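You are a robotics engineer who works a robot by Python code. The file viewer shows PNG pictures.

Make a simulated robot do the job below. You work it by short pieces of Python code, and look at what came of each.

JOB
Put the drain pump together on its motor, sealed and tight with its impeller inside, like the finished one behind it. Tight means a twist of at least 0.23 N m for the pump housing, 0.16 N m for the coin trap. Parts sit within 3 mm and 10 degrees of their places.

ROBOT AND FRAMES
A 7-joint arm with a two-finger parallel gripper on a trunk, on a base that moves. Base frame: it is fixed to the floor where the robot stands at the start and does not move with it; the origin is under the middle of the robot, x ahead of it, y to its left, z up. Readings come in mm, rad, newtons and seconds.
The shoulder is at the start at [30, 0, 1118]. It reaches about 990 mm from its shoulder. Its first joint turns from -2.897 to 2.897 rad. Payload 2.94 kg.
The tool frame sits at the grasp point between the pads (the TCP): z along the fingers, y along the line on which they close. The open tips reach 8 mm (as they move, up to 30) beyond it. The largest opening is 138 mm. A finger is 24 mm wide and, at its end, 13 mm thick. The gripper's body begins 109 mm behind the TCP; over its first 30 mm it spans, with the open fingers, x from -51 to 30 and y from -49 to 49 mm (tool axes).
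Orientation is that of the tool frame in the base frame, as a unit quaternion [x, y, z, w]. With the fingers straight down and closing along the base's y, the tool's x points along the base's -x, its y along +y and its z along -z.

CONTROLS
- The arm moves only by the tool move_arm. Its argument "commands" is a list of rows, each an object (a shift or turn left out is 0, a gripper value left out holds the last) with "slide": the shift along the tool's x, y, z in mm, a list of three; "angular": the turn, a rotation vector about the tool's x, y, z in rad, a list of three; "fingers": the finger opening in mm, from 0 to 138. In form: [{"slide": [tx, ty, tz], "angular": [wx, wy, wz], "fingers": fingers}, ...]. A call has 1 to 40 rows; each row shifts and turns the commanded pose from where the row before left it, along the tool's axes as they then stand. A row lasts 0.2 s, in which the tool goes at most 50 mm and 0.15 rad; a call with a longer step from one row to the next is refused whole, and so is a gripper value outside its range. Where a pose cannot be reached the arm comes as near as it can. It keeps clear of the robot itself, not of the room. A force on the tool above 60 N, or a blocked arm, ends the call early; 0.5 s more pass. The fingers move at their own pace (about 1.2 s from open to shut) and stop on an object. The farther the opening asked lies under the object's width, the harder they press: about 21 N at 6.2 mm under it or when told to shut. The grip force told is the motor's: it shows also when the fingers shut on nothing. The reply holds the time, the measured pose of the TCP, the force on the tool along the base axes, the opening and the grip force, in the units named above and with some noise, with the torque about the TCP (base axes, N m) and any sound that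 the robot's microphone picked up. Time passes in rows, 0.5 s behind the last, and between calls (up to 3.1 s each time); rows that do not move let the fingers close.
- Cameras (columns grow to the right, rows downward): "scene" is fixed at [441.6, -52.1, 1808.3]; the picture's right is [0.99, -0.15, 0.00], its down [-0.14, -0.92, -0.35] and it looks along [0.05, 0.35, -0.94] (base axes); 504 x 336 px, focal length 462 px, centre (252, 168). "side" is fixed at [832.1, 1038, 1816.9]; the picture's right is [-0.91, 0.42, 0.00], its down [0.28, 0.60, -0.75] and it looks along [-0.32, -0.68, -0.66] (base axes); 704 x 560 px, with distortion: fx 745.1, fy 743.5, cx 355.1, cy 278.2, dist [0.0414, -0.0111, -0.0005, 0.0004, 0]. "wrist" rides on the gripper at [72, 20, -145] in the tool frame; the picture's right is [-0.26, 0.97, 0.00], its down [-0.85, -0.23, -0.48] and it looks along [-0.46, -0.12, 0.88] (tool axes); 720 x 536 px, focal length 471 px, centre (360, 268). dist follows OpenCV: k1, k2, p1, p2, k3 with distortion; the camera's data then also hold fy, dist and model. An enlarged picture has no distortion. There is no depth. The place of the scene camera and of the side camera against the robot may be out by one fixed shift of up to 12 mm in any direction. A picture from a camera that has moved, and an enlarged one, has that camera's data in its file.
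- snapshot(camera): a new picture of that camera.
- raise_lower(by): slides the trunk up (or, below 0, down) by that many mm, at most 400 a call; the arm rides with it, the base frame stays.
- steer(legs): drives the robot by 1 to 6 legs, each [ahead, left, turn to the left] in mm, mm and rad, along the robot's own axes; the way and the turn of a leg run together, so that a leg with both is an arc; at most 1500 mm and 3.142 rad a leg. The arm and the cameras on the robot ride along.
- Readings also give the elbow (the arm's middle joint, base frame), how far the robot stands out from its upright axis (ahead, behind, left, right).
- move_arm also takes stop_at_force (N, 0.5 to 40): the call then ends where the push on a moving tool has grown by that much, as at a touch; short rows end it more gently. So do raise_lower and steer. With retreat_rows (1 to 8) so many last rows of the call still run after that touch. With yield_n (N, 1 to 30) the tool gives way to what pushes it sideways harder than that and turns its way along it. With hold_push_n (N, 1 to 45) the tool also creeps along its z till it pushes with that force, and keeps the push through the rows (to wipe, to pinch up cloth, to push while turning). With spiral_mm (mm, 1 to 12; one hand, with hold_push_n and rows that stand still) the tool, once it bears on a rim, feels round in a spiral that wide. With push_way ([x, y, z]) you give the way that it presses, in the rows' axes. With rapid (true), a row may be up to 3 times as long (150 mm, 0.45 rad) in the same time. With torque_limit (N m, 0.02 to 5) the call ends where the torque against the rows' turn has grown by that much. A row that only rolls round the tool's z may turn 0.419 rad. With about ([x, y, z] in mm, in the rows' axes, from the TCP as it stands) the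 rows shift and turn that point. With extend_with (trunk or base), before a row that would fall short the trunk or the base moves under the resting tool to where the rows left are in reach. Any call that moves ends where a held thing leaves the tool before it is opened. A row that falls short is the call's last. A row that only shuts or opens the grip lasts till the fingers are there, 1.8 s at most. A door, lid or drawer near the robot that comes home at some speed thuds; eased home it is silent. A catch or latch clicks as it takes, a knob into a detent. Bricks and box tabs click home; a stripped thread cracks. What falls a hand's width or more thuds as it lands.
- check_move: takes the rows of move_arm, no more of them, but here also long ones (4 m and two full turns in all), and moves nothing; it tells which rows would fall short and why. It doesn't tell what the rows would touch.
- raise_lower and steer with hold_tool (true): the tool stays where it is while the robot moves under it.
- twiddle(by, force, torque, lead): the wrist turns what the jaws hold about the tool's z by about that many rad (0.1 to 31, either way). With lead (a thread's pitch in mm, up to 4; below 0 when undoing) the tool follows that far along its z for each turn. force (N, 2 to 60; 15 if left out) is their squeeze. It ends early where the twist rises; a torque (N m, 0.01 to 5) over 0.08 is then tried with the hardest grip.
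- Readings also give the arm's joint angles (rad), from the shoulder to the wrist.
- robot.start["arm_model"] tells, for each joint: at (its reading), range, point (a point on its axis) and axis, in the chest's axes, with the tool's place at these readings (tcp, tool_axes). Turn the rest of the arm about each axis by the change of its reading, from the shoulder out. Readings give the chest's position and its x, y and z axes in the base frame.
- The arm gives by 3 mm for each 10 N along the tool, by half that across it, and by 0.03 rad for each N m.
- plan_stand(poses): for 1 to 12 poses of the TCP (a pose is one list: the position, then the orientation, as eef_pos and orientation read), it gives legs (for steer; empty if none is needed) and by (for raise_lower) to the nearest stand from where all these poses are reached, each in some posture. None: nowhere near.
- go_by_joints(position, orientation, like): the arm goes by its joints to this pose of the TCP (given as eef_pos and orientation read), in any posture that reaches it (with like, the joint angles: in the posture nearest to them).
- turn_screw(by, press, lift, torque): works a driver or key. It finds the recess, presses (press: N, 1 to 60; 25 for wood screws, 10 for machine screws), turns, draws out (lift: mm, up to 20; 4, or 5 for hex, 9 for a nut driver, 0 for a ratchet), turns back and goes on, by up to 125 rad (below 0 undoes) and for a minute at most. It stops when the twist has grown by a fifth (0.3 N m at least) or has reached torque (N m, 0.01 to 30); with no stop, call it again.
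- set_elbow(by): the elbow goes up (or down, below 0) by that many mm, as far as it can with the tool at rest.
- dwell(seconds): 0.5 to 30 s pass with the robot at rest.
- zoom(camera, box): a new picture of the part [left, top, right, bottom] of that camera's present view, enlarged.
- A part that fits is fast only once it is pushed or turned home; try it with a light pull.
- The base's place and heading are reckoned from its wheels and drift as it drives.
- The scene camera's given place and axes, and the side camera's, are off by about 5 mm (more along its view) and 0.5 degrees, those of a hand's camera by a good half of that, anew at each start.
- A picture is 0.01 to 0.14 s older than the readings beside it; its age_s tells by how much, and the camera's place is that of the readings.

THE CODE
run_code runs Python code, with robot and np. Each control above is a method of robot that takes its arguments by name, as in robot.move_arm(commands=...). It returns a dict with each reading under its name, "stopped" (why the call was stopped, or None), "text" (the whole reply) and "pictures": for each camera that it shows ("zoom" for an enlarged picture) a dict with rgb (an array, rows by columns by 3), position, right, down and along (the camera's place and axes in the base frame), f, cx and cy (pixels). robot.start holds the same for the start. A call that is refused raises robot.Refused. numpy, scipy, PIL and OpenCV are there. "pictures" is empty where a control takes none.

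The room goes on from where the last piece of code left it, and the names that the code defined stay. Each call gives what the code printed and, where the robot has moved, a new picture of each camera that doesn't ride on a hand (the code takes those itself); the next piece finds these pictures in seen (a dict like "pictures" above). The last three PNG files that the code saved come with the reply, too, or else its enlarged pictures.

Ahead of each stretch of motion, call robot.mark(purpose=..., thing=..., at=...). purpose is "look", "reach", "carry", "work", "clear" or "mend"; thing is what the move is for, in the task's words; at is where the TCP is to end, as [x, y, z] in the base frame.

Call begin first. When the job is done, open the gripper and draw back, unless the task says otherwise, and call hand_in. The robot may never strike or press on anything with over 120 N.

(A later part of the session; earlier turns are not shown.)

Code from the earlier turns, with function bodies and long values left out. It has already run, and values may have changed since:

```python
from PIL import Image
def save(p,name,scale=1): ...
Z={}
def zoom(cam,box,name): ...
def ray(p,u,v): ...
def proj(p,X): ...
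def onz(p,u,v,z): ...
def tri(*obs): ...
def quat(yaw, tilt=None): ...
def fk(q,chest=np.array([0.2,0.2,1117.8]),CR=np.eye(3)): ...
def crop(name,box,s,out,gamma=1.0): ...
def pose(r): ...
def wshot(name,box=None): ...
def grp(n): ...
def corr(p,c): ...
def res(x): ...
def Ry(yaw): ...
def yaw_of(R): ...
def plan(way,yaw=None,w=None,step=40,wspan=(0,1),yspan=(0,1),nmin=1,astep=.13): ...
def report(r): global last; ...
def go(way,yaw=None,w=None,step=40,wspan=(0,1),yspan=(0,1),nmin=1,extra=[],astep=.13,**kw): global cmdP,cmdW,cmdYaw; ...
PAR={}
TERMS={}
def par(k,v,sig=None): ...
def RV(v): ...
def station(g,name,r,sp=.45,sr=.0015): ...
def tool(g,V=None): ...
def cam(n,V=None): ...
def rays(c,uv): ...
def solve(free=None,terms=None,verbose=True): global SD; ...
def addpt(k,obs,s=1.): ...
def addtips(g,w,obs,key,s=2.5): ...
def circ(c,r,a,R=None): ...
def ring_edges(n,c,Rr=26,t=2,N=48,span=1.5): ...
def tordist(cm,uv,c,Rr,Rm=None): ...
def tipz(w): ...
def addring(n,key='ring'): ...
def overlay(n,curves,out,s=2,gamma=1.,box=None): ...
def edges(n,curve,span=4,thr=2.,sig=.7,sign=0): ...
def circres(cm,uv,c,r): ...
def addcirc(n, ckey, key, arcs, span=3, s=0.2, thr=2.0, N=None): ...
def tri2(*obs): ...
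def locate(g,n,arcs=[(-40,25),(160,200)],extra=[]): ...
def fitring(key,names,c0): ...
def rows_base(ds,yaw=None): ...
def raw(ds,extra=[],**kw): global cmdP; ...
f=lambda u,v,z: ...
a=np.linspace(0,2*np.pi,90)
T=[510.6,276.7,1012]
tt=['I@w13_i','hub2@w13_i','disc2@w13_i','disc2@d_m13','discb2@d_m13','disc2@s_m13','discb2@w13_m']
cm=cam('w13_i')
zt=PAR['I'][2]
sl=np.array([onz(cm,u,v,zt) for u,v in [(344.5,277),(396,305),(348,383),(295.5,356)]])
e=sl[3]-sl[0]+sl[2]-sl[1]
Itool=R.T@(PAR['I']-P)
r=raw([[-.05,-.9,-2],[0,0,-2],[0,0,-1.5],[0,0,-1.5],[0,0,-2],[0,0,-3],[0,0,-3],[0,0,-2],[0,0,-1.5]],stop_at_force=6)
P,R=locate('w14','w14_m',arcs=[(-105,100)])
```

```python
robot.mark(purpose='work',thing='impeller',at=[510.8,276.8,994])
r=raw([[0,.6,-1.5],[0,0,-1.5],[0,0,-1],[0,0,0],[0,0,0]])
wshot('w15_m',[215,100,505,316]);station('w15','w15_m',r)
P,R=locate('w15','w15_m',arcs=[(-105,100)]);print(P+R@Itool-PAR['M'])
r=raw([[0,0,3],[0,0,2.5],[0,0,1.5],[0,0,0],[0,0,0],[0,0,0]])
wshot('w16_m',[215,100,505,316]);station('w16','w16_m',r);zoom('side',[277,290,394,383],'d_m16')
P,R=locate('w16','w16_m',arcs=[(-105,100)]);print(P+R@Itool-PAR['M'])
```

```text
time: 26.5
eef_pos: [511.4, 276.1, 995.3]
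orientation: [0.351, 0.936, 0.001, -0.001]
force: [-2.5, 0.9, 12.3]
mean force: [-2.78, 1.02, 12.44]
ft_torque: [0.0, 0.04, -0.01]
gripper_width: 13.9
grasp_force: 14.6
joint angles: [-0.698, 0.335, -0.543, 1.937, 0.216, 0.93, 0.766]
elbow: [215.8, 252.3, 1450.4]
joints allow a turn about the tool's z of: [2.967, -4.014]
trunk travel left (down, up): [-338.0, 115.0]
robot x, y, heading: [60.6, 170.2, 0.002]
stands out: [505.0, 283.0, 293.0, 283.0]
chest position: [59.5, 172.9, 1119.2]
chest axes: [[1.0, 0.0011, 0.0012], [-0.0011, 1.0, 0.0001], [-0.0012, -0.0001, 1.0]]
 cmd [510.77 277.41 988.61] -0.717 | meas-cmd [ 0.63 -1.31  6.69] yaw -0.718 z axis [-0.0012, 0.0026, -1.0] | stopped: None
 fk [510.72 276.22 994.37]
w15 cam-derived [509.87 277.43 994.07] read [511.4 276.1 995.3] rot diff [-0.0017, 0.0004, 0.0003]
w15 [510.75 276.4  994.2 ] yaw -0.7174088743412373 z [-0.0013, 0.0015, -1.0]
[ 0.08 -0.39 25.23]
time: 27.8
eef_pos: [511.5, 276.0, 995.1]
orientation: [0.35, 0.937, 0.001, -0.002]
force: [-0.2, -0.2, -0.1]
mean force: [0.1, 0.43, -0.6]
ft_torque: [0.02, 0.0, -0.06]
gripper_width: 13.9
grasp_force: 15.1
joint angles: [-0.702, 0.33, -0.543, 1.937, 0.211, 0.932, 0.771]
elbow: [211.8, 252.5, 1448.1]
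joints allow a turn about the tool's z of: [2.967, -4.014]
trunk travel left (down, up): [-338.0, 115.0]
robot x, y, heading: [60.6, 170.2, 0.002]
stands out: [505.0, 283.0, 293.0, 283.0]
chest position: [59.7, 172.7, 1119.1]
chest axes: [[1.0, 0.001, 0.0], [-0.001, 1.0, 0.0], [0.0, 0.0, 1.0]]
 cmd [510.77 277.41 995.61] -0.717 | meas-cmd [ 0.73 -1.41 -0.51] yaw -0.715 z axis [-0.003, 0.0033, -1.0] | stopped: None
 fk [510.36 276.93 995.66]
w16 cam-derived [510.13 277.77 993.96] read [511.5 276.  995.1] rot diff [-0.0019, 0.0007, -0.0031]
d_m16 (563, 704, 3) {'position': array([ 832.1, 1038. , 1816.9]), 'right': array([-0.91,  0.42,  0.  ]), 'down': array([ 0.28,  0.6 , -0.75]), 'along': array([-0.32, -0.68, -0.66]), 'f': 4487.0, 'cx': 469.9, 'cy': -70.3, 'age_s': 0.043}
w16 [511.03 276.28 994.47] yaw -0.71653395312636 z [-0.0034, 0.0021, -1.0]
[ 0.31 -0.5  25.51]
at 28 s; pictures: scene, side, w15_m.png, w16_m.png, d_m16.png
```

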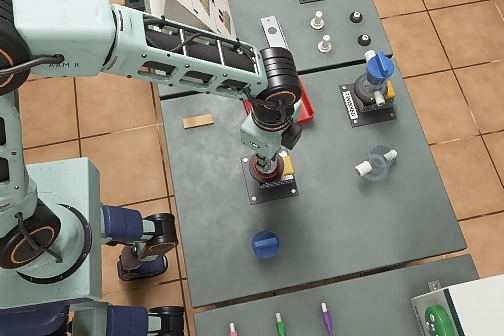

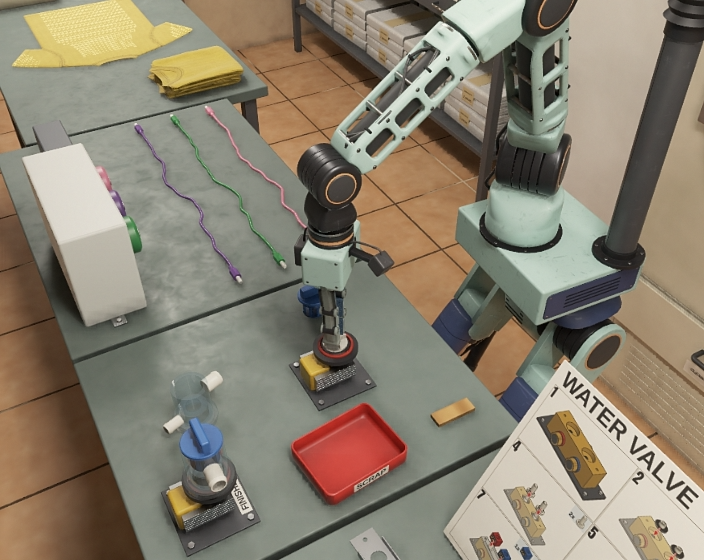

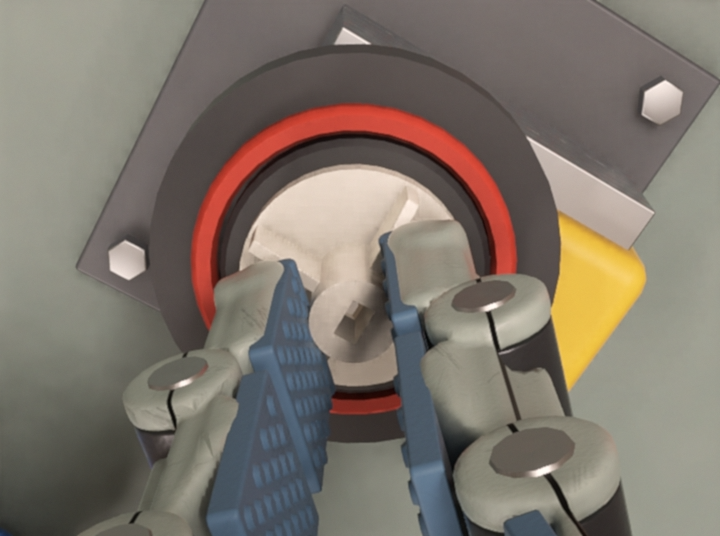

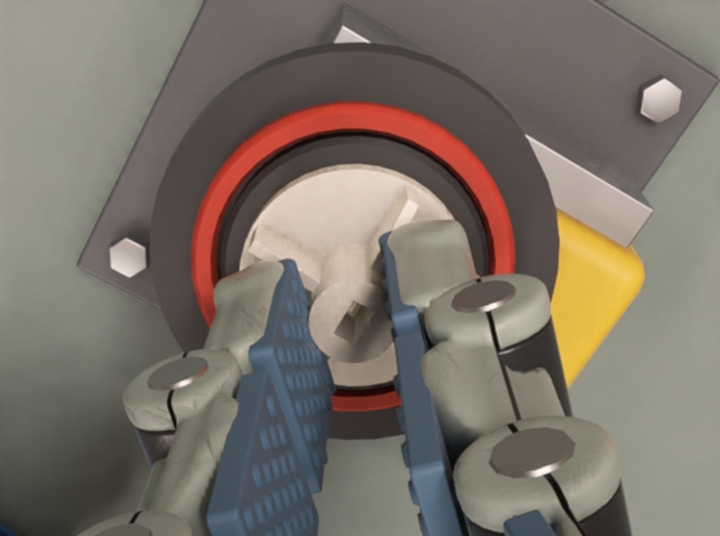

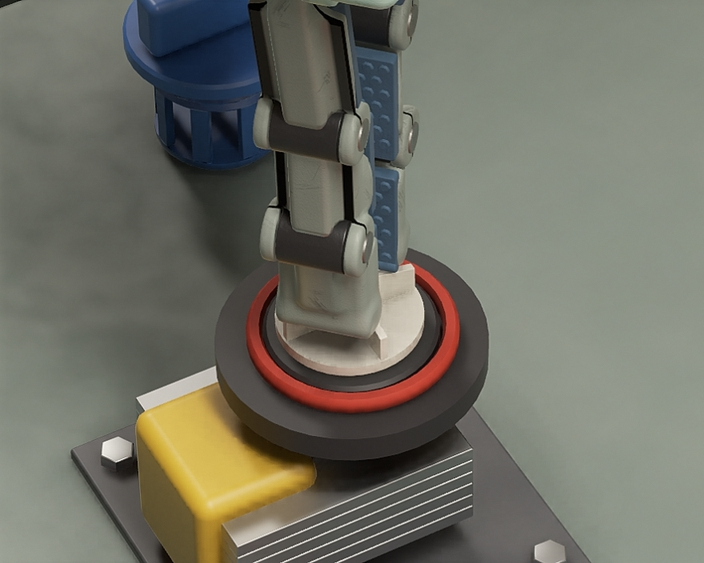

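```python
r=raw([[0,0,-3],[0,0,-3.5],[0,0,-3.5],[0,0,-3.5],[0,0,0],[0,0,0]])
wshot('w17_m',[215,100,505,316]);station('w17','w17_m',r);zoom('side',[277,290,394,383],'d_m17')
P,R=locate('w17','w17_m',arcs=[(-105,100)]);print(P+R@Itool-PAR['M'])
r=raw([[0,0,6],[0,0,5],[0,0,3.5],[0,0,0],[0,0,0],[0,0,0]])
wshot('w18_m',[215,100,505,316]);station('w18','w18_m',r);zoom('side',[277,290,394,383],'d_m18')
P,R=locate('w18','w18_m',arcs=[(-105,100)]);print(P+R@Itool-PAR['M'])
Image.fromarray(np.hstack([np.array(crop(n,(260,250,450,420),3,'tmp.jpg')) for n in('d_m14','d_m17','d_m18')])).save('c1.png')
```

```text
time: 29.1
eef_pos: [510.0, 277.6, 994.3]
orientation: [0.351, 0.936, 0.002, 0.0]
force: [-3.2, 0.1, 27.0]
mean force: [-2.7, -0.06, 28.4]
ft_torque: [-0.01, 0.16, 0.01]
gripper_width: 13.9
grasp_force: 14.6
joint angles: [-0.696, 0.335, -0.539, 1.939, 0.218, 0.923, 0.766]
elbow: [216.0, 254.7, 1449.0]
joints allow a turn about the tool's z of: [2.967, -4.014]
trunk travel left (down, up): [-338.0, 115.0]
robot x, y, heading: [60.6, 170.2, 0.002]
stands out: [504.0, 283.0, 293.0, 283.0]
chest position: [58.5, 172.5, 1119.2]
chest axes: [[1.0, 0.0011, 0.0024], [-0.0011, 1.0, 0.0005], [-0.0024, -0.0005, 1.0]]
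 cmd [510.77 277.41 982.11] -0.717 | meas-cmd [-0.77  0.19 12.19] yaw -0.718 z axis [0.0014, 0.0037, -1.0] | stopped: None
 fk [510.59 277.01 994.11]
w17 cam-derived [512.08 277.26 993.91] read [510.  277.6 994.3] rot diff [-0.0002, 0.0007, 0.0014]
d_m17 (563, 704, 3) {'position': array([ 832.1, 1038. , 1816.9]), 'right': array([-0.91,  0.42,  0.  ]), 'down': array([ 0.28,  0.6 , -0.75]), 'along': array([-0.32, -0.68, -0.66]), 'f': 4487.0, 'cx': 469.9, 'cy': -70.3, 'age_s': 0.073}
w17 [510.95 276.35 993.64] yaw -0.7168212106252156 z [0.0008, 0.0032, -1.0]
[ 0.33 -0.4  24.67]
time: 30.4
eef_pos: [510.7, 276.7, 997.5]
orientation: [0.35, 0.937, 0.0, -0.002]
force: [0.7, 1.0, -1.1]
mean force: [0.47, -0.38, -0.11]
ft_torque: [0.01, 0.01, 0.01]
gripper_width: 13.9
grasp_force: 14.8
joint angles: [-0.7, 0.326, -0.541, 1.937, 0.208, 0.937, 0.777]
elbow: [213.5, 254.8, 1449.6]
joints allow a turn about the tool's z of: [2.967, -4.014]
trunk travel left (down, up): [-338.0, 115.0]
robot x, y, heading: [60.6, 170.2, 0.002]
stands out: [504.0, 283.0, 293.0, 283.0]
chest position: [60.4, 173.3, 1118.6]
chest axes: [[1.0, 0.001, 0.0], [-0.001, 1.0, 0.0], [0.0, 0.0, 1.0]]
 cmd [510.77 277.41 996.61] -0.717 | meas-cmd [-0.07 -0.71  0.89] yaw -0.715 z axis [-0.0037, 0.0014, -1.0] | stopped: None
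 fk [510.07 277.13 996.59]
w18 cam-derived [509.24 277.55 996.71] read [510.7 276.7 997.5] rot diff [-0.0011, 0.0003, -0.0021]
d_m18 (563, 704, 3) {'position': array([ 832.1, 1038. , 1816.9]), 'right': array([-0.91,  0.42,  0.  ]), 'down': array([ 0.28,  0.6 , -0.75]), 'along': array([-0.32, -0.68, -0.66]), 'f': 4487.0, 'cx': 469.9, 'cy': -70.3, 'age_s': 0.036}
w18 [510.54 276.6  996.77] yaw -0.7160158698061719 z [-0.0036, 0.0006, -1.0]
[-0.18 -0.21 27.81]
at 30 s; pictures: scene, side, w18_m.png, d_m18.png, c1.png
```

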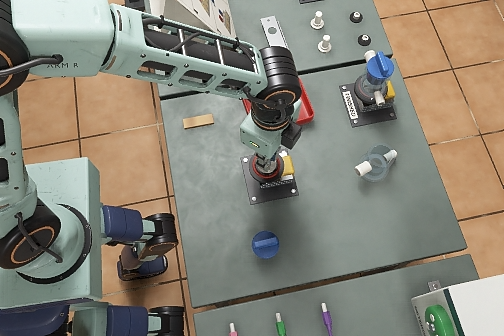

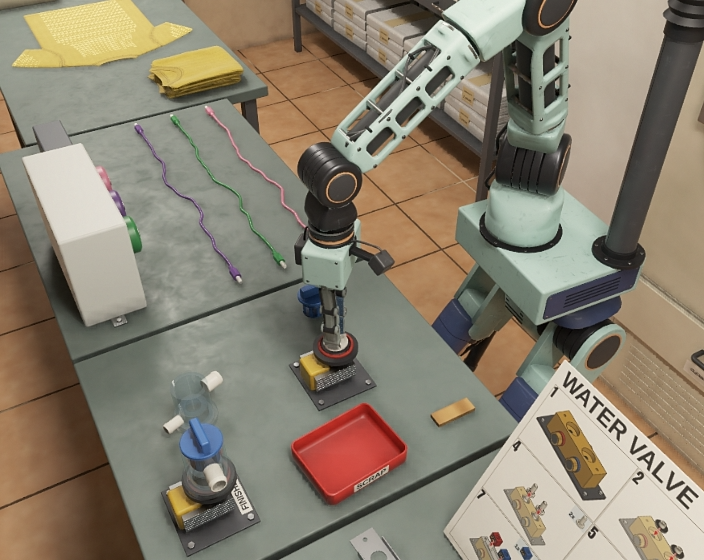

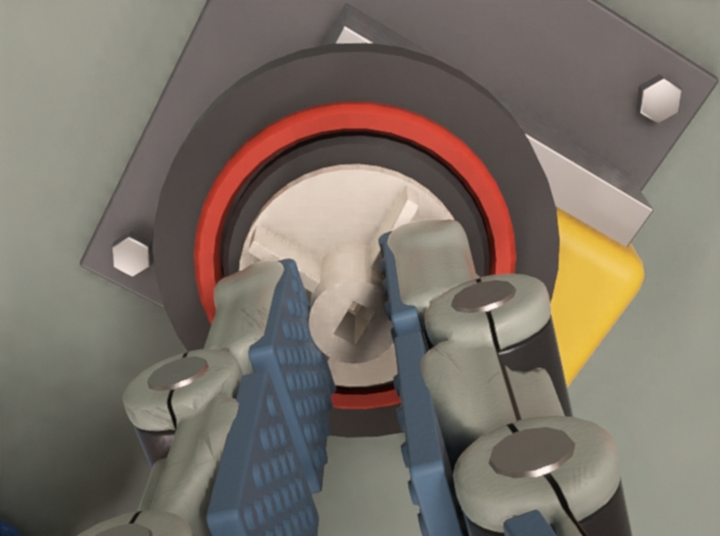

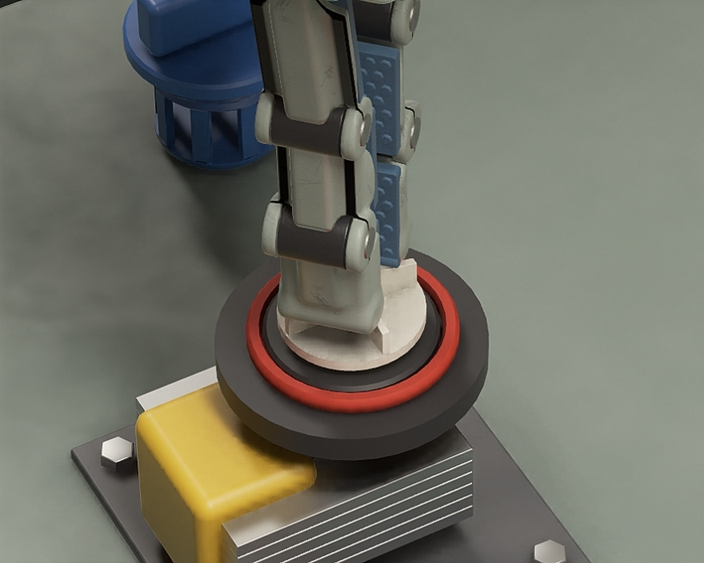

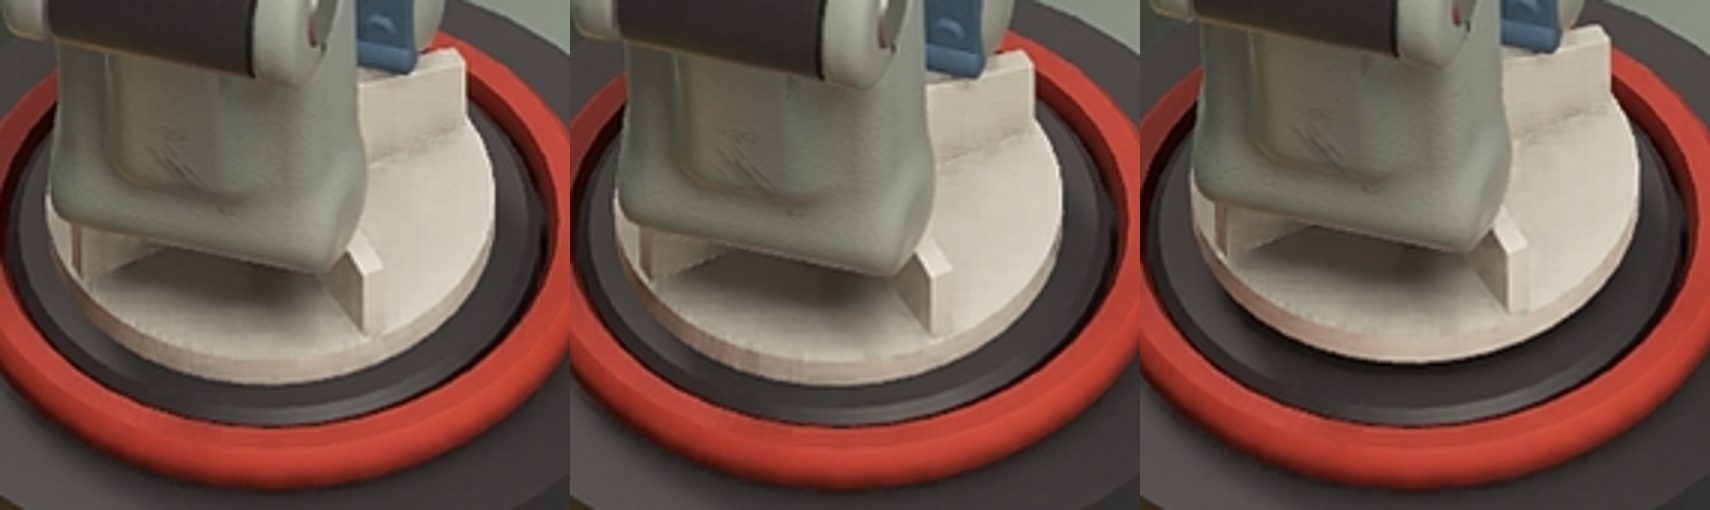

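```python
robot.mark(purpose='work',thing='impeller',at=[510.7,276.8,994])
r=raw([[0,0,5.5],[0,0,5.5]])
wshot('w19_m',[215,100,505,316]);station('w19','w19_m',r)
P,R=locate('w19','w19_m',arcs=[(-105,100)]);e=P+R@Itool-PAR['M'];print(e)
d=-np.clip(e[:2],-.7,.7)*.6
r=raw([[d[0],d[1],-2],[0,0,-2],[0,0,-3],[0,0,-3],[0,0,-2],[0,0,-2],[0,0,-2],[0,0,-1.5]],stop_at_force=3)
wshot('w20_m',[215,100,505,316]);station('w20','w20_m',r);zoom('side',[277,290,394,383],'d_m20')
P,R=locate('w20','w20_m',arcs=[(-105,100)]);print(P+R@Itool-PAR['M'])
```

```text
time: 31.2
eef_pos: [510.1, 277.3, 1008.3]
orientation: [0.351, 0.936, 0.0, -0.002]
force: [-0.2, 0.7, -0.6]
ft_torque: [0.01, -0.02, -0.02]
gripper_width: 13.9
grasp_force: 15.2
joint angles: [-0.705, 0.307, -0.545, 1.923, 0.194, 0.963, 0.787]
elbow: [207.2, 247.2, 1451.1]
joints allow a turn about the tool's z of: [2.967, -4.014]
trunk travel left (down, up): [-338.0, 115.0]
robot x, y, heading: [60.6, 170.2, 0.002]
stands out: [504.0, 283.0, 293.0, 283.0]
chest position: [60.4, 173.3, 1118.6]
chest axes: [[1.0, 0.001, 0.0], [-0.001, 1.0, 0.0], [0.0, 0.0, 1.0]]
 cmd [ 510.77  277.41 1007.61] -0.717 | meas-cmd [-0.67 -0.11  0.69] yaw -0.718 z axis [-0.0037, 0.0014, -1.0] | stopped: None
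 fk [ 510.91  277.21 1008.38]
w19 cam-derived [ 509.73  276.3  1007.2 ] read [ 510.1  277.3 1008.3] rot diff [-0.0021, -0.0024, 0.0004]
w19 [ 510.55  276.37 1007.63] yaw -0.7173550374521752 z [-0.0021, 0.0001, -1.0]
[-0.14 -0.45 38.67]
time: 33.3
eef_pos: [510.2, 277.1, 994.1]
orientation: [0.35, 0.937, 0.0, -0.002]
force: [-0.5, 0.5, 0.8]
ft_torque: [-0.02, 0.0, 0.02]
gripper_width: 13.9
grasp_force: 14.8
joint angles: [-0.696, 0.33, -0.536, 1.939, 0.209, 0.93, 0.775]
elbow: [211.7, 251.1, 1450.2]
joints allow a turn about the tool's z of: [2.967, -4.014]
trunk travel left (down, up): [-339.0, 115.0]
robot x, y, heading: [60.6, 170.2, 0.002]
stands out: [505.0, 283.0, 293.0, 283.0]
chest position: [60.3, 173.3, 1118.6]
chest axes: [[1.0, 0.001, 0.0], [-0.001, 1.0, 0.0], [0.0, 0.0, 1.0]]
stopped in row 8: the force on the tool changed by as much as was asked; the commanded pose now lies on the row's line, as far along as the tool got
 cmd [510.2 277.1 994.1] -0.717 | meas-cmd [0. 0. 0.] yaw -0.715 z axis [-0.0037, 0.0014, -1.0] | stopped: stopped in row 8: the force on the tool changed by as much as was asked; the commanded pose now lies on the row's line, as far along as the tool got
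 fk [510.4  277.33 994.14]
w20 cam-derived [508.6  277.99 992.86] read [510.2 277.1 994.1] rot diff [-0.0002, -0.0, -0.0018]
d_m20 (563, 704, 3) {'position': array([ 832.1, 1038. , 1816.9]), 'right': array([-0.91,  0.42,  0.  ]), 'down': array([ 0.28,  0.6 , -0.75]), 'along': array([-0.32, -0.68, -0.66]), 'f': 4487.0, 'cx': 469.9, 'cy': -70.3, 'age_s': 0.061}
w20 [510.78 276.9  993.45] yaw -0.7158506086880612 z [-0.0035, 0.001, -1.0]
[ 0.06  0.1  24.48]
at 33 s; pictures: scene, side, w19_m.png, w20_m.png, d_m20.png
```

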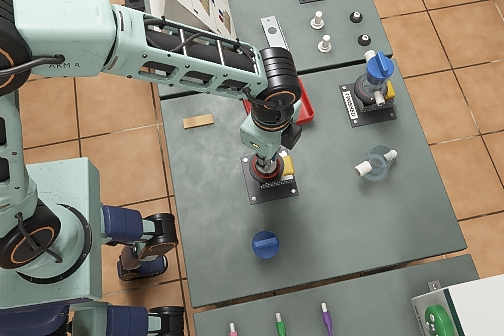

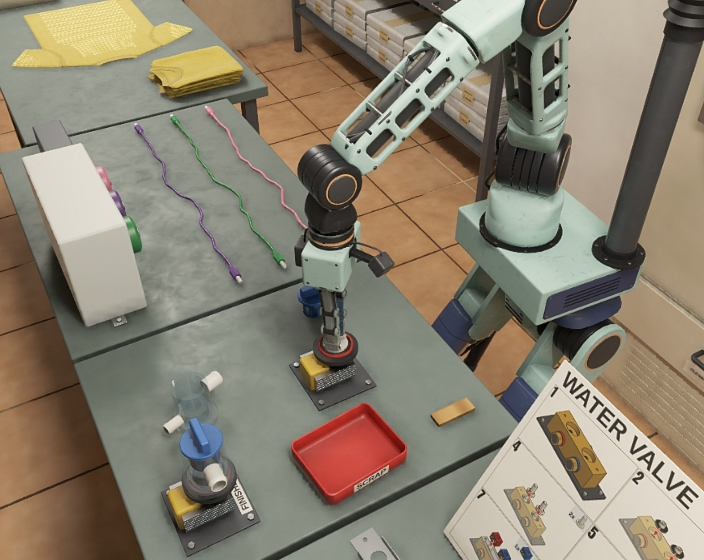

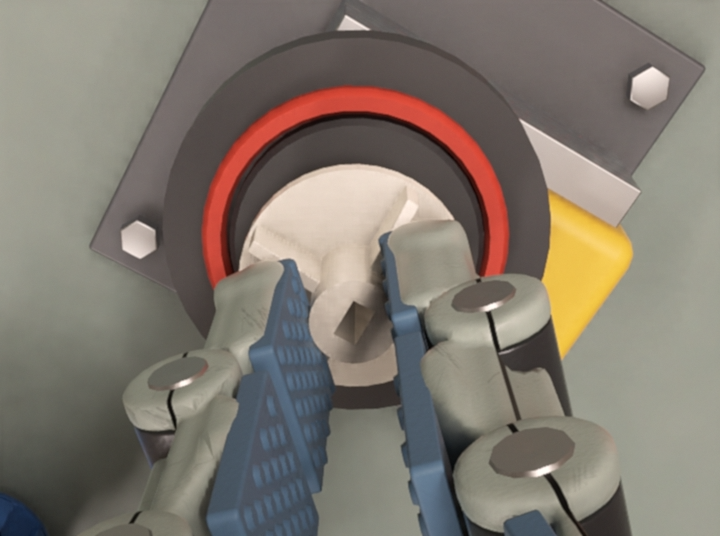

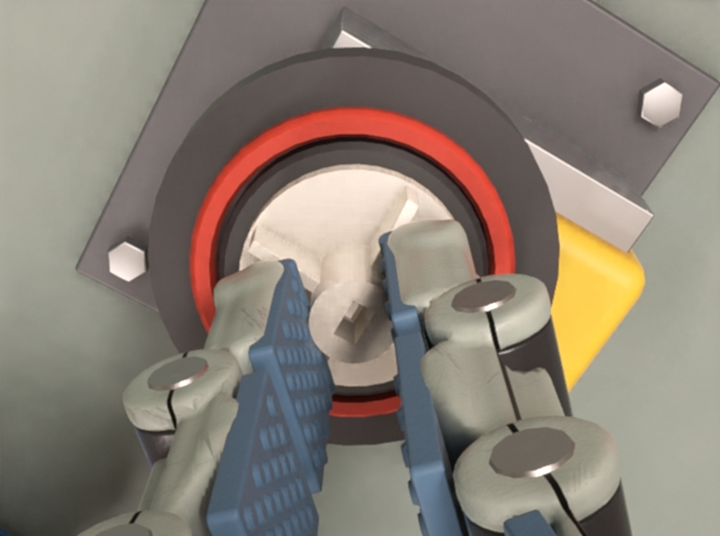

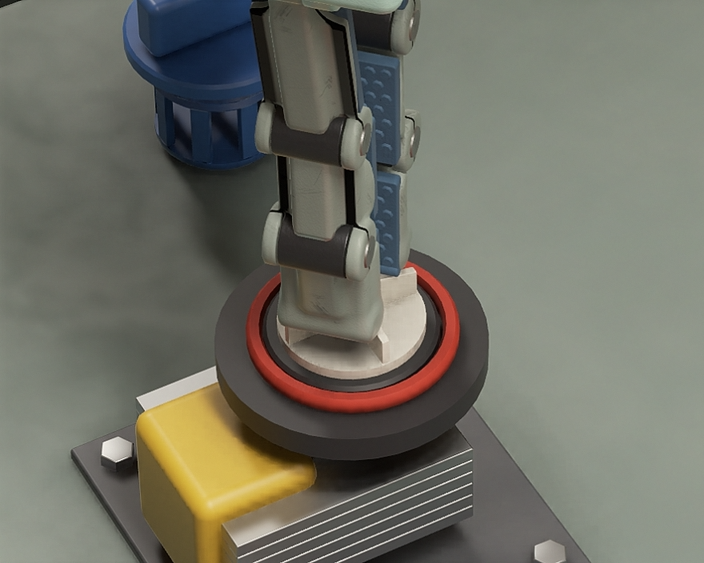

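```python
for g in range(14,21):
    for k in [k for k in TERMS if '@w%d_'%g in k]: TERMS.pop(k)
zoom('scene',[330,47,414,103],'s_fin2');zoom('side',[145,412,262,505],'d_fin2');zoom('side',[133,352,250,445],'d_h2');zoom('scene',[330,62,414,118],'s_fin3')
Image.fromarray(np.vstack([np.array(crop('s_fin2',(120,0,420,336),3,'tmp.jpg')),np.array(crop('s_fin3',(120,246,420,300),3,'tmp.jpg'))])).save('c1.png')
crop('d_fin2',(180,20,580,563),2,'c2.png');crop('d_h2',(160,90,560,520),3,'c3.png')
```

```text
s_fin2 (336, 504, 3) {'position': array([ 441.6,  -52.1, 1808.3]), 'right': array([ 0.99, -0.15,  0.  ]), 'down': array([-0.14, -0.92, -0.35]), 'along': array([ 0.05,  0.35, -0.94]), 'f': 2769.5, 'cx': -468.0, 'cy': 726.0, 'age_s': 0.078}
d_fin2 (563, 704, 3) {'position': array([ 832.1, 1038. , 1816.9]), 'right': array([-0.91,  0.42,  0.  ]), 'down': array([ 0.28,  0.6 , -0.75]), 'along': array([-0.32, -0.68, -0.66]), 'f': 4502.5, 'cx': 1264.6, 'cy': -806.2, 'age_s': 0.061}
d_h2 (563, 704, 3) {'position': array([ 832.1, 1038. , 1816.9]), 'right': array([-0.91,  0.42,  0.  ]), 'down': array([ 0.28,  0.6 , -0.75]), 'along': array([-0.32, -0.68, -0.66]), 'f': 4505.6, 'cx': 1338.1, 'cy': -445.5, 'age_s': 0.061}
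s_fin3 (336, 504, 3) {'position': array([ 441.6,  -52.1, 1808.3]), 'right': array([ 0.99, -0.15,  0.  ]), 'down': array([-0.14, -0.92, -0.35]), 'along': array([ 0.05,  0.35, -0.94]), 'f': 2769.5, 'cx': -468.0, 'cy': 636.0, 'age_s': 0.078}
at 33 s; pictures: c1.png, c2.png, c3.png
```

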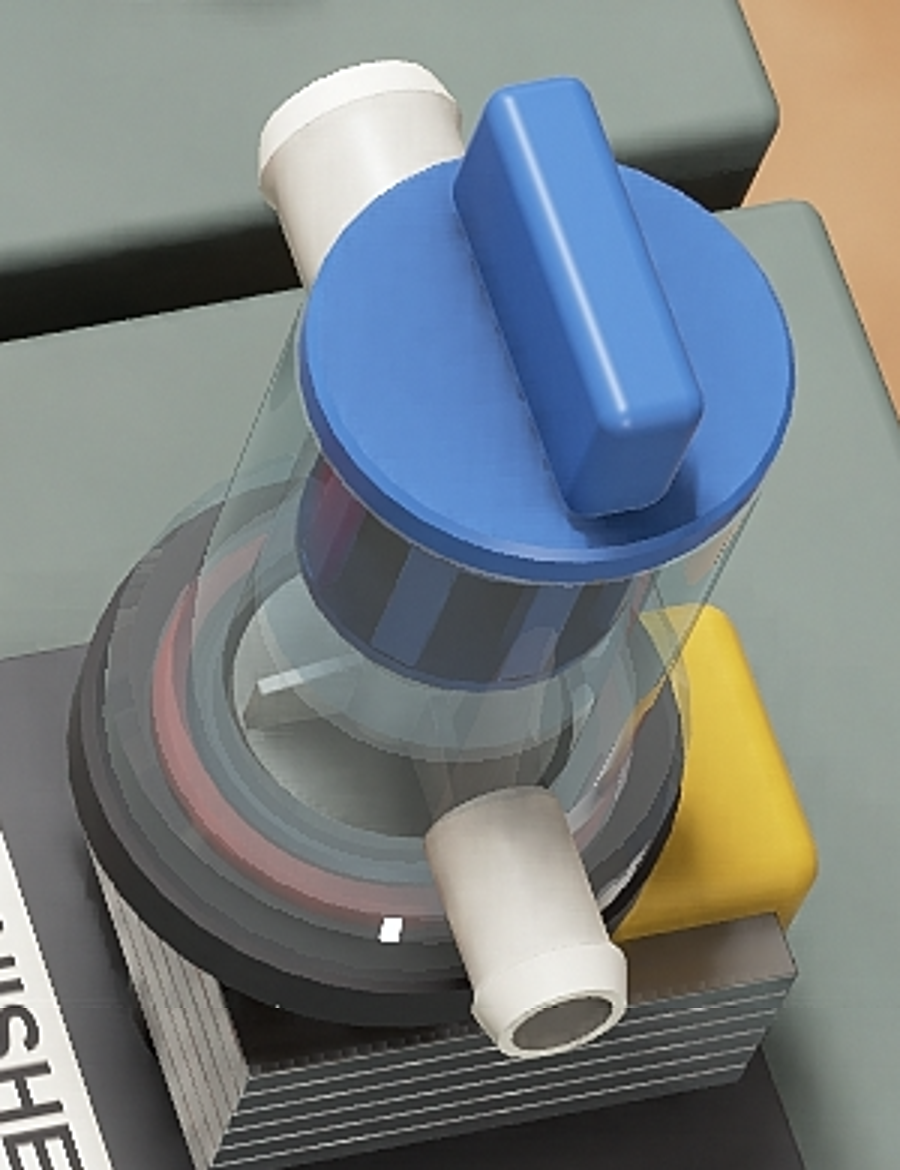

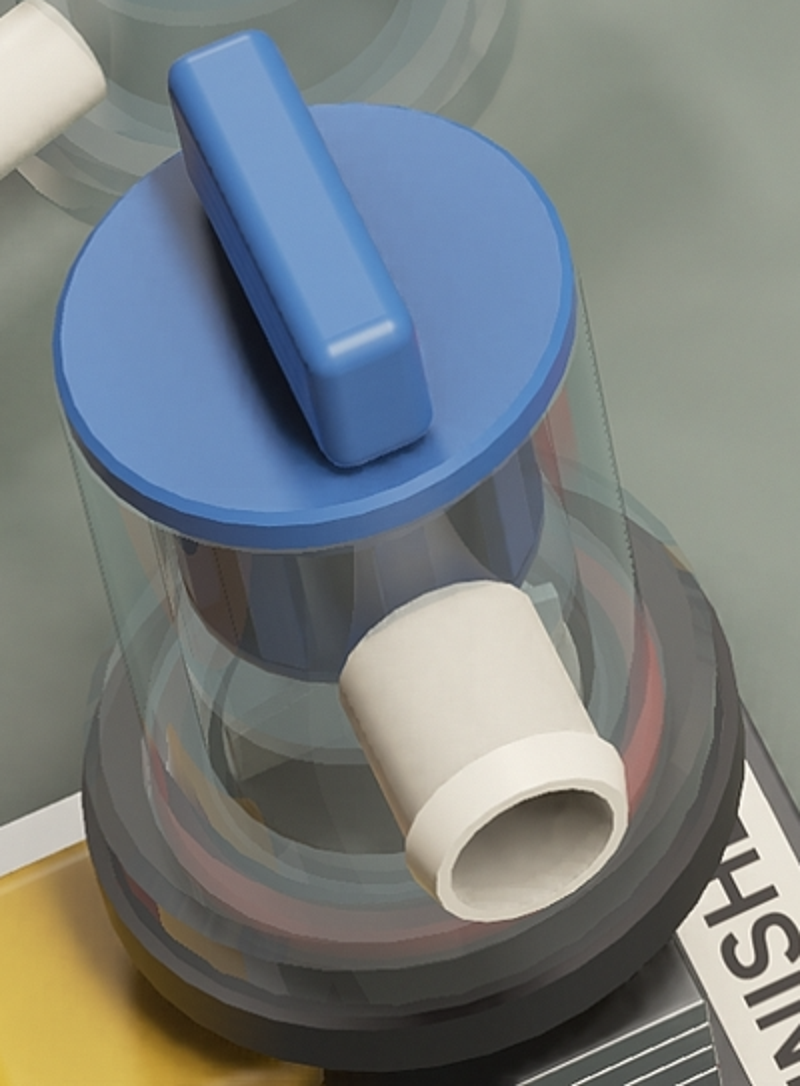

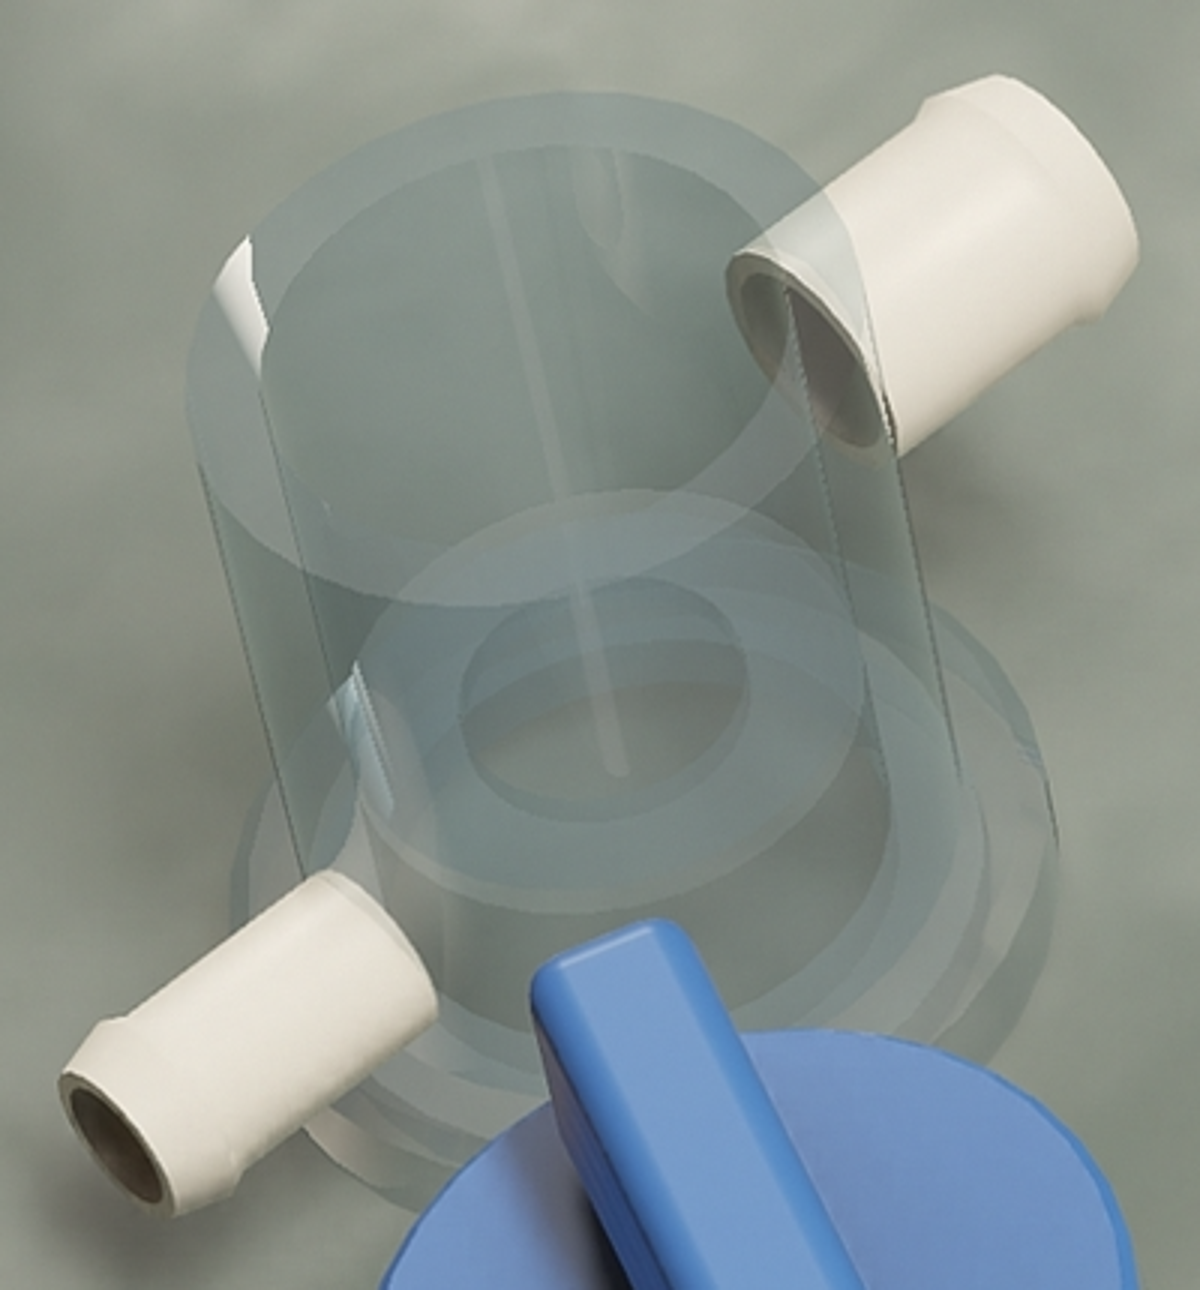

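```python
par('ho',[0,27.5],[.001,2]);par('hi',[0,22],[.001,2])
tt=[k+'@'+n for k in('ho','hi') for n in('d_h2','s_hous')]
for sp in(4,2):
    for n in('d_h2','s_hous'):
        addcirc(n,'htop','ho',[(-60,60),(130,260)],span=sp,thr=.8);addcirc(n,'htop','hi',[(-60,60),(130,260)],span=sp,thr=.8)
    solve(['htop','ho','hi'],tt)
print(PAR['htop'],PAR['ho'],PAR['hi']);H=PAR['htop']
e=PAR['inlet']-H;print('inlet',e,np.degrees(np.arctan2(e[1],e[0]))%360,np.linalg.norm(e[:2]))
for z in(894,897,900):
    e=onz(cam('d_h2'),160+117/3,90+1143/3,z)-H;print('outlet',z,np.degrees(np.arctan2(e[1],e[0])),np.linalg.norm(e[:2]))
# finished
Fl=tri2(('s_fin2',120+550/3,355/3),('d_fin2',180+314/2,20+312/2));print('fin lid',Fl)
print('fin handle top',tri2(('s_fin2',120+597/3,247/3),('d_fin2',180+287/2,20+190/2)))
par('FL',Fl[0]);par('flid',[0,27.3],[.001,2]);par('flidb',[-4,27.3]);par('Ffl',[-85,36],[9,.01])
tt=[k+'@'+n for k in('flid','flidb') for n in('d_fin2','s_fin2')]+['Ffl@d_fin2','eqF']
TERMS['eqF']=lambda V:(V['flid'][1:]-V['flidb'][1:])/.02
for sp in(4,2):
    for n in('d_fin2','s_fin2'):
        addcirc(n,'FL','flid',[(95,150),(215,265)],span=sp);addcirc(n,'FL','flidb',[(-55,55)],span=sp)
    addcirc('d_fin2','FL','Ffl',[(-70,-35),(10,25)],span=sp*2)
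    solve(['FL','flid','flidb','Ffl'],tt)
for k in['FL','flid','flidb','Ffl']: print(k,PAR[k])
F=PAR['FL']
for z in(994,997,1000):
    e=onz(cam('d_fin2'),180+532/2,20+849/2,z)-F;print('fin inlet',z,np.degrees(np.arctan2(e[1],e[0])),np.linalg.norm(e[:2]))
b=[onz(cam('s_fin'),u,v,886) for u,v in[(157,177),(198.5,304),(334.5,278.5)]];print('fin plate',np.degrees(np.arctan2(*(b[0]-b[1])[1::-1])),np.degrees(np.arctan2(*(b[2]-b[1])[1::-1])))
h=[onz(cam('s_fin2'),120+u/3,v/3,1042) for u,v in[(540,85),(655,410)]];print('fin handle',np.degrees(np.arctan2(*(h[0]-h[1])[1::-1])))
overlay('d_fin2',[circ(F,PAR['flid'][1],a),circ(F+[0,0,PAR['flidb'][0]],PAR['flid'][1],a),circ(F+[0,0,PAR['Ffl'][0]],36,a),circ(F+[0,0,PAR['Ffl'][0]+8],33,a)],'c1.png',2,.7,box=(180,20,580,563))
overlay('d_h2',[circ(H,PAR['ho'][1],a),circ(H,PAR['hi'][1],a),circ([H[0],H[1],878],34,a),circ([H[0],H[1],888],34,a)],'c2.png',3,box=(160,90,560,520))
FIN={k:PAR.pop(k) for k in['FL','flid','flidb','Ffl']}
for t in tt: TERMS.pop(t)
```

```text
cost 53.75137808397763 {'ho@d_h2': 0.8, 'ho@s_hous': 1.4, 'hi@d_h2': 2.4, 'hi@s_hous': 0.8}
cost 11.926210229171351 {'ho@d_h2': 0.6, 'ho@s_hous': 0.6, 'hi@d_h2': 0.4, 'hi@s_hous': 0.4}
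[742.41 264.93 952.94] [-0.   27.48] [ 0.   21.42]
inlet [-49.06 -21.3  -24.33] 203.47142071863004 53.48860415591683
outlet 894 19.249880624351572 51.17763254952508
outlet 897 21.751982136316464 52.163359342029636
outlet 900 24.156885420139208 53.24477353176192
fin lid (array([ 760.89,  424.94, 1024.92]), array([0.04, 0.04]))
fin handle top (array([ 760.8 ,  424.91, 1045.65]), array([0.03, 0.03]))
cost 41.46952109198168 {'flid@d_fin2': 1.3, 'flid@s_fin2': 0.5, 'flidb@d_fin2': 1.1, 'flidb@s_fin2': 1.4, 'Ffl@d_fin2': 3.4, 'eqF': 0.2}
cost 19.876675592896515 {'flid@d_fin2': 0.9, 'flid@s_fin2': 0.4, 'flidb@d_fin2': 1.2, 'flidb@s_fin2': 1.2, 'Ffl@d_fin2': 0.5, 'eqF': 0.2}
FL [ 760.92  424.89 1025.4 ]
flid [ 0.   26.84]
flidb [-4.94 26.83]
Ffl [-87.56  36.  ]
fin inlet 994 94.25704107216538 51.55405985901122
fin inlet 997 93.80303353872335 53.572101976972235
fin inlet 1000 93.38201315268057 55.593263488376685
fin plate 93.83531914549592 3.4878289855233557
fin handle 93.03530044434687
at 33 s; pictures: c1.png, c2.png
```

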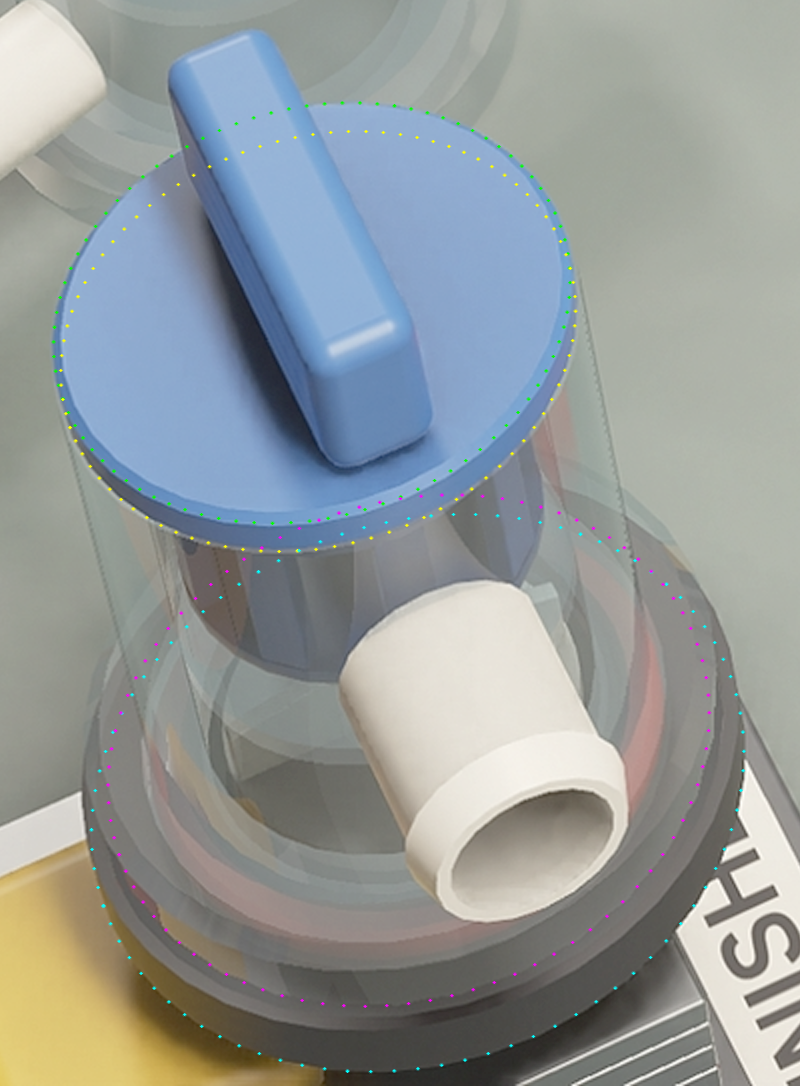

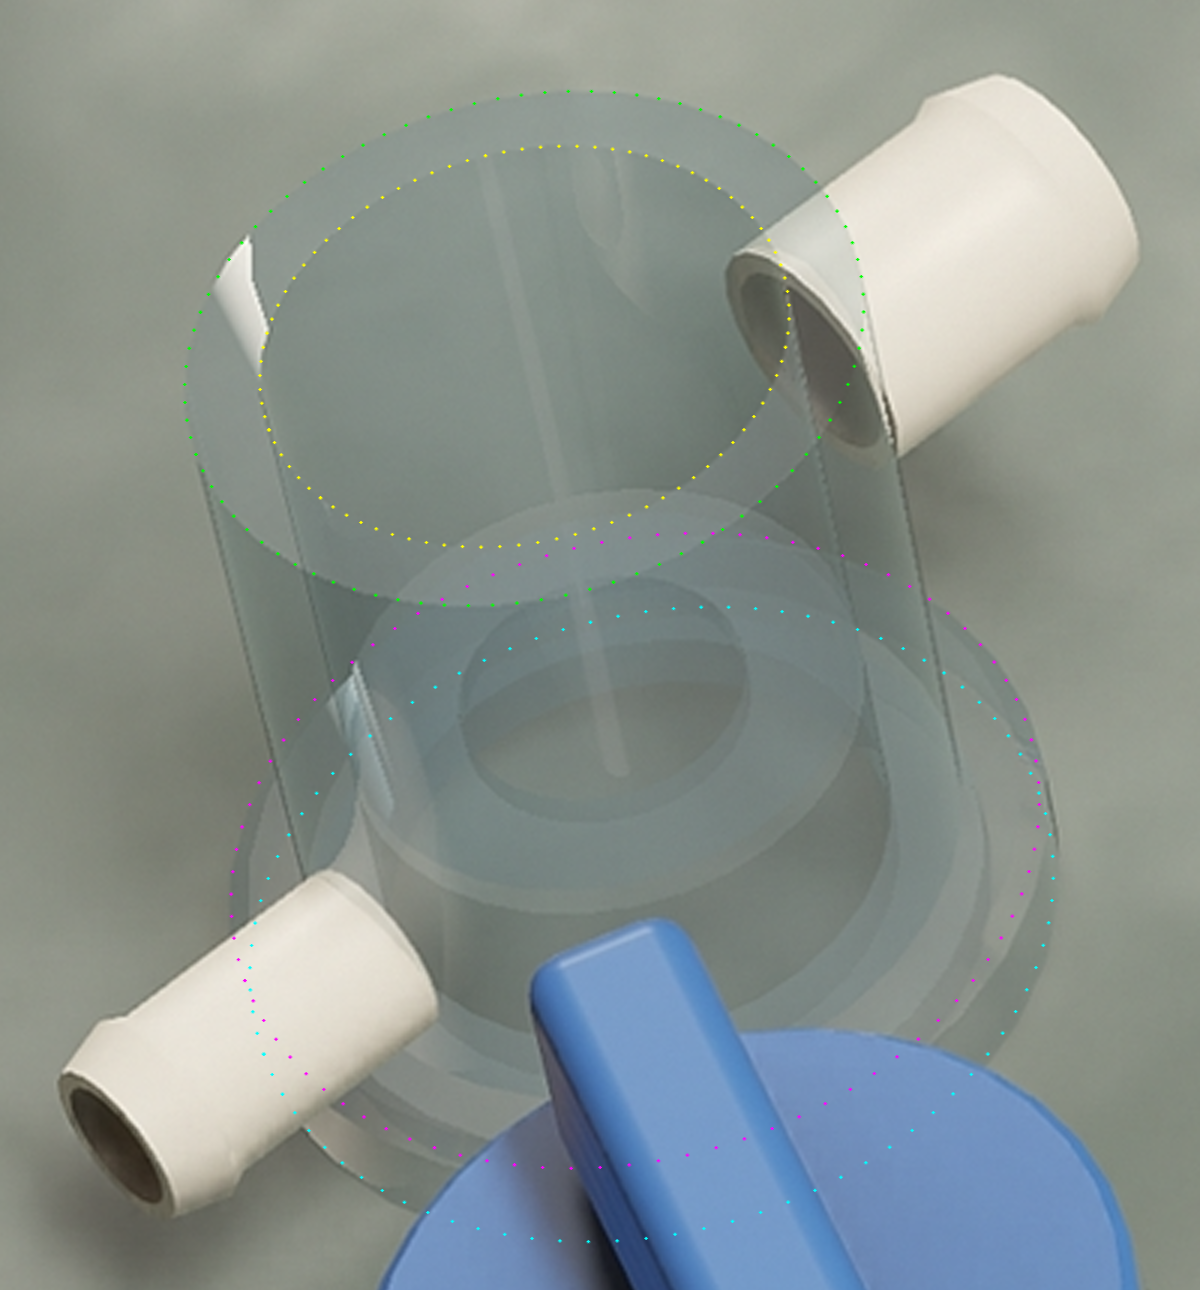

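```python
cmdP=np.array([510.6,277.0,993.9])
robot.mark(purpose='work',thing='impeller',at=[510.7,276.9,993.7])
r=raw([[0,0,-2.5],[0,0,-2],[0,0,0]])
robot.mark(purpose='clear',thing='impeller',at=[510.6,277,1010])
r=robot.move_arm(commands=[{'slide':[0,0,-4.5]},{'fingers':22},{'slide':[0,0,-5],'fingers':26},{'slide':[0,0,-11],'fingers':30}])
cmdP=cmdP+[0,0,20.5];cmdW=30;report(r)
T=[742.4,264.9,993];yp=np.radians(-105)
robot.mark(purpose='reach',thing='pump housing',at=[742.4,264.9,971.5])
way=[[560,275,1024],[700,267,1020],T]
print(robot.check_move(commands=plan(way,yaw=yp)[0])['text'])
r=go(way,yaw=yp,w=70,wspan=(0,.7))
wshot('w21_h',[215,100,505,316]);station('w21','w21_h',r);zoom('side',[133,342,250,435],'d_h21');zoom('side',[277,290,394,383],'d_m21')
```

```text
time: 34.0
eef_pos: [510.1, 277.0, 993.9]
orientation: [0.35, 0.937, 0.001, -0.001]
force: [-0.8, -0.1, 12.6]
ft_torque: [0.04, 0.01, -0.02]
gripper_width: 13.9
grasp_force: 15.0
joint angles: [-0.695, 0.332, -0.534, 1.941, 0.211, 0.925, 0.773]
elbow: [211.7, 251.1, 1450.2]
joints allow a turn about the tool's z of: [2.967, -4.014]
trunk travel left (down, up): [-339.0, 115.0]
robot x, y, heading: [60.6, 170.2, 0.002]
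stands out: [504.0, 283.0, 293.0, 283.0]
chest position: [59.4, 172.4, 1118.4]
chest axes: [[1.0, 0.001, 0.001], [-0.001, 1.0, 0.0002], [-0.001, -0.0002, 1.0]]
 cmd [510.6 277.  989.4] -0.717 | meas-cmd [-0.5  0.   4.5] yaw -0.715 z axis [-0.0012, 0.0026, -1.0] | stopped: None
 fk [509.75 276.98 992.91]
time: 35.6
eef_pos: [511.5, 275.6, 1009.6]
orientation: [0.35, 0.937, 0.001, -0.001]
force: [0.9, 0.0, 0.2]
ft_torque: [0.02, 0.01, 0.01]
gripper_width: 29.2
grasp_force: 0.0
joint angles: [-0.7, 0.304, -0.539, 1.922, 0.19, 0.967, 0.787]
elbow: [206.2, 249.5, 1453.0]
joints allow a turn about the tool's z of: [2.967, -4.014]
trunk travel left (down, up): [-339.0, 115.0]
robot x, y, heading: [60.6, 170.2, 0.002]
stands out: [505.0, 283.0, 293.0, 283.0]
chest position: [59.3, 172.9, 1117.5]
chest axes: [[1.0, 0.001, 0.0001], [-0.001, 1.0, 0.0001], [-0.0001, -0.0001, 1.0]]
 cmd [ 510.6  277.  1009.9] -0.717 | meas-cmd [ 0.9 -1.4 -0.3] yaw -0.715 z axis [-0.0012, 0.0026, -1.0] | stopped: None
 fk [ 509.27  276.64 1008.45]
every row is in reach
time: 38.5
eef_pos: [743.2, 264.3, 992.0]
orientation: [0.794, 0.608, 0.0, -0.001]
force: [0.1, -1.0, 0.9]
ft_torque: [0.03, 0.01, 0.04]
gripper_width: 69.9
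grasp_force: 0.0
joint angles: [-0.386, 1.0, -0.63, 0.852, 0.525, 1.415, 1.756]
elbow: [392.8, 273.4, 1290.0]
joints allow a turn about the tool's z of: [1.396, -5.061]
trunk travel left (down, up): [-339.0, 115.0]
robot x, y, heading: [60.6, 170.2, 0.002]
stands out: [742.0, 283.0, 293.0, 283.0]
chest position: [59.4, 172.9, 1117.5]
chest axes: [[1.0, 0.001, -0.0001], [-0.001, 1.0, 0.0], [0.0001, 0.0, 1.0]]
 cmd [742.4 264.9 993. ] -1.833 | meas-cmd [ 0.8 -0.6 -1. ] yaw -1.835 z axis [-0.0012, 0.0016, -1.0] | stopped: None
 fk [741.67 263.67 991.16]
w21 cam-derived [742.06 265.46 992.13] read [743.2 264.3 992. ] rot diff [-0.0007, -0.0011, -0.0007]
d_h21 (563, 704, 3) {'position': array([ 832.1, 1038. , 1816.9]), 'right': array([-0.91,  0.42,  0.  ]), 'down': array([ 0.28,  0.6 , -0.75]), 'along': array([-0.32, -0.68, -0.66]), 'f': 4505.6, 'cx': 1338.1, 'cy': -385.5, 'age_s': 0.064}
d_m21 (563, 704, 3) {'position': array([ 832.1, 1038. , 1816.9]), 'right': array([-0.91,  0.42,  0.  ]), 'down': array([ 0.28,  0.6 , -0.75]), 'along': array([-0.32, -0.68, -0.66]), 'f': 4487.0, 'cx': 469.9, 'cy': -70.3, 'age_s': 0.064}
at 38 s; pictures: scene, side, w21_h.png, d_h21.png, d_m21.png
```

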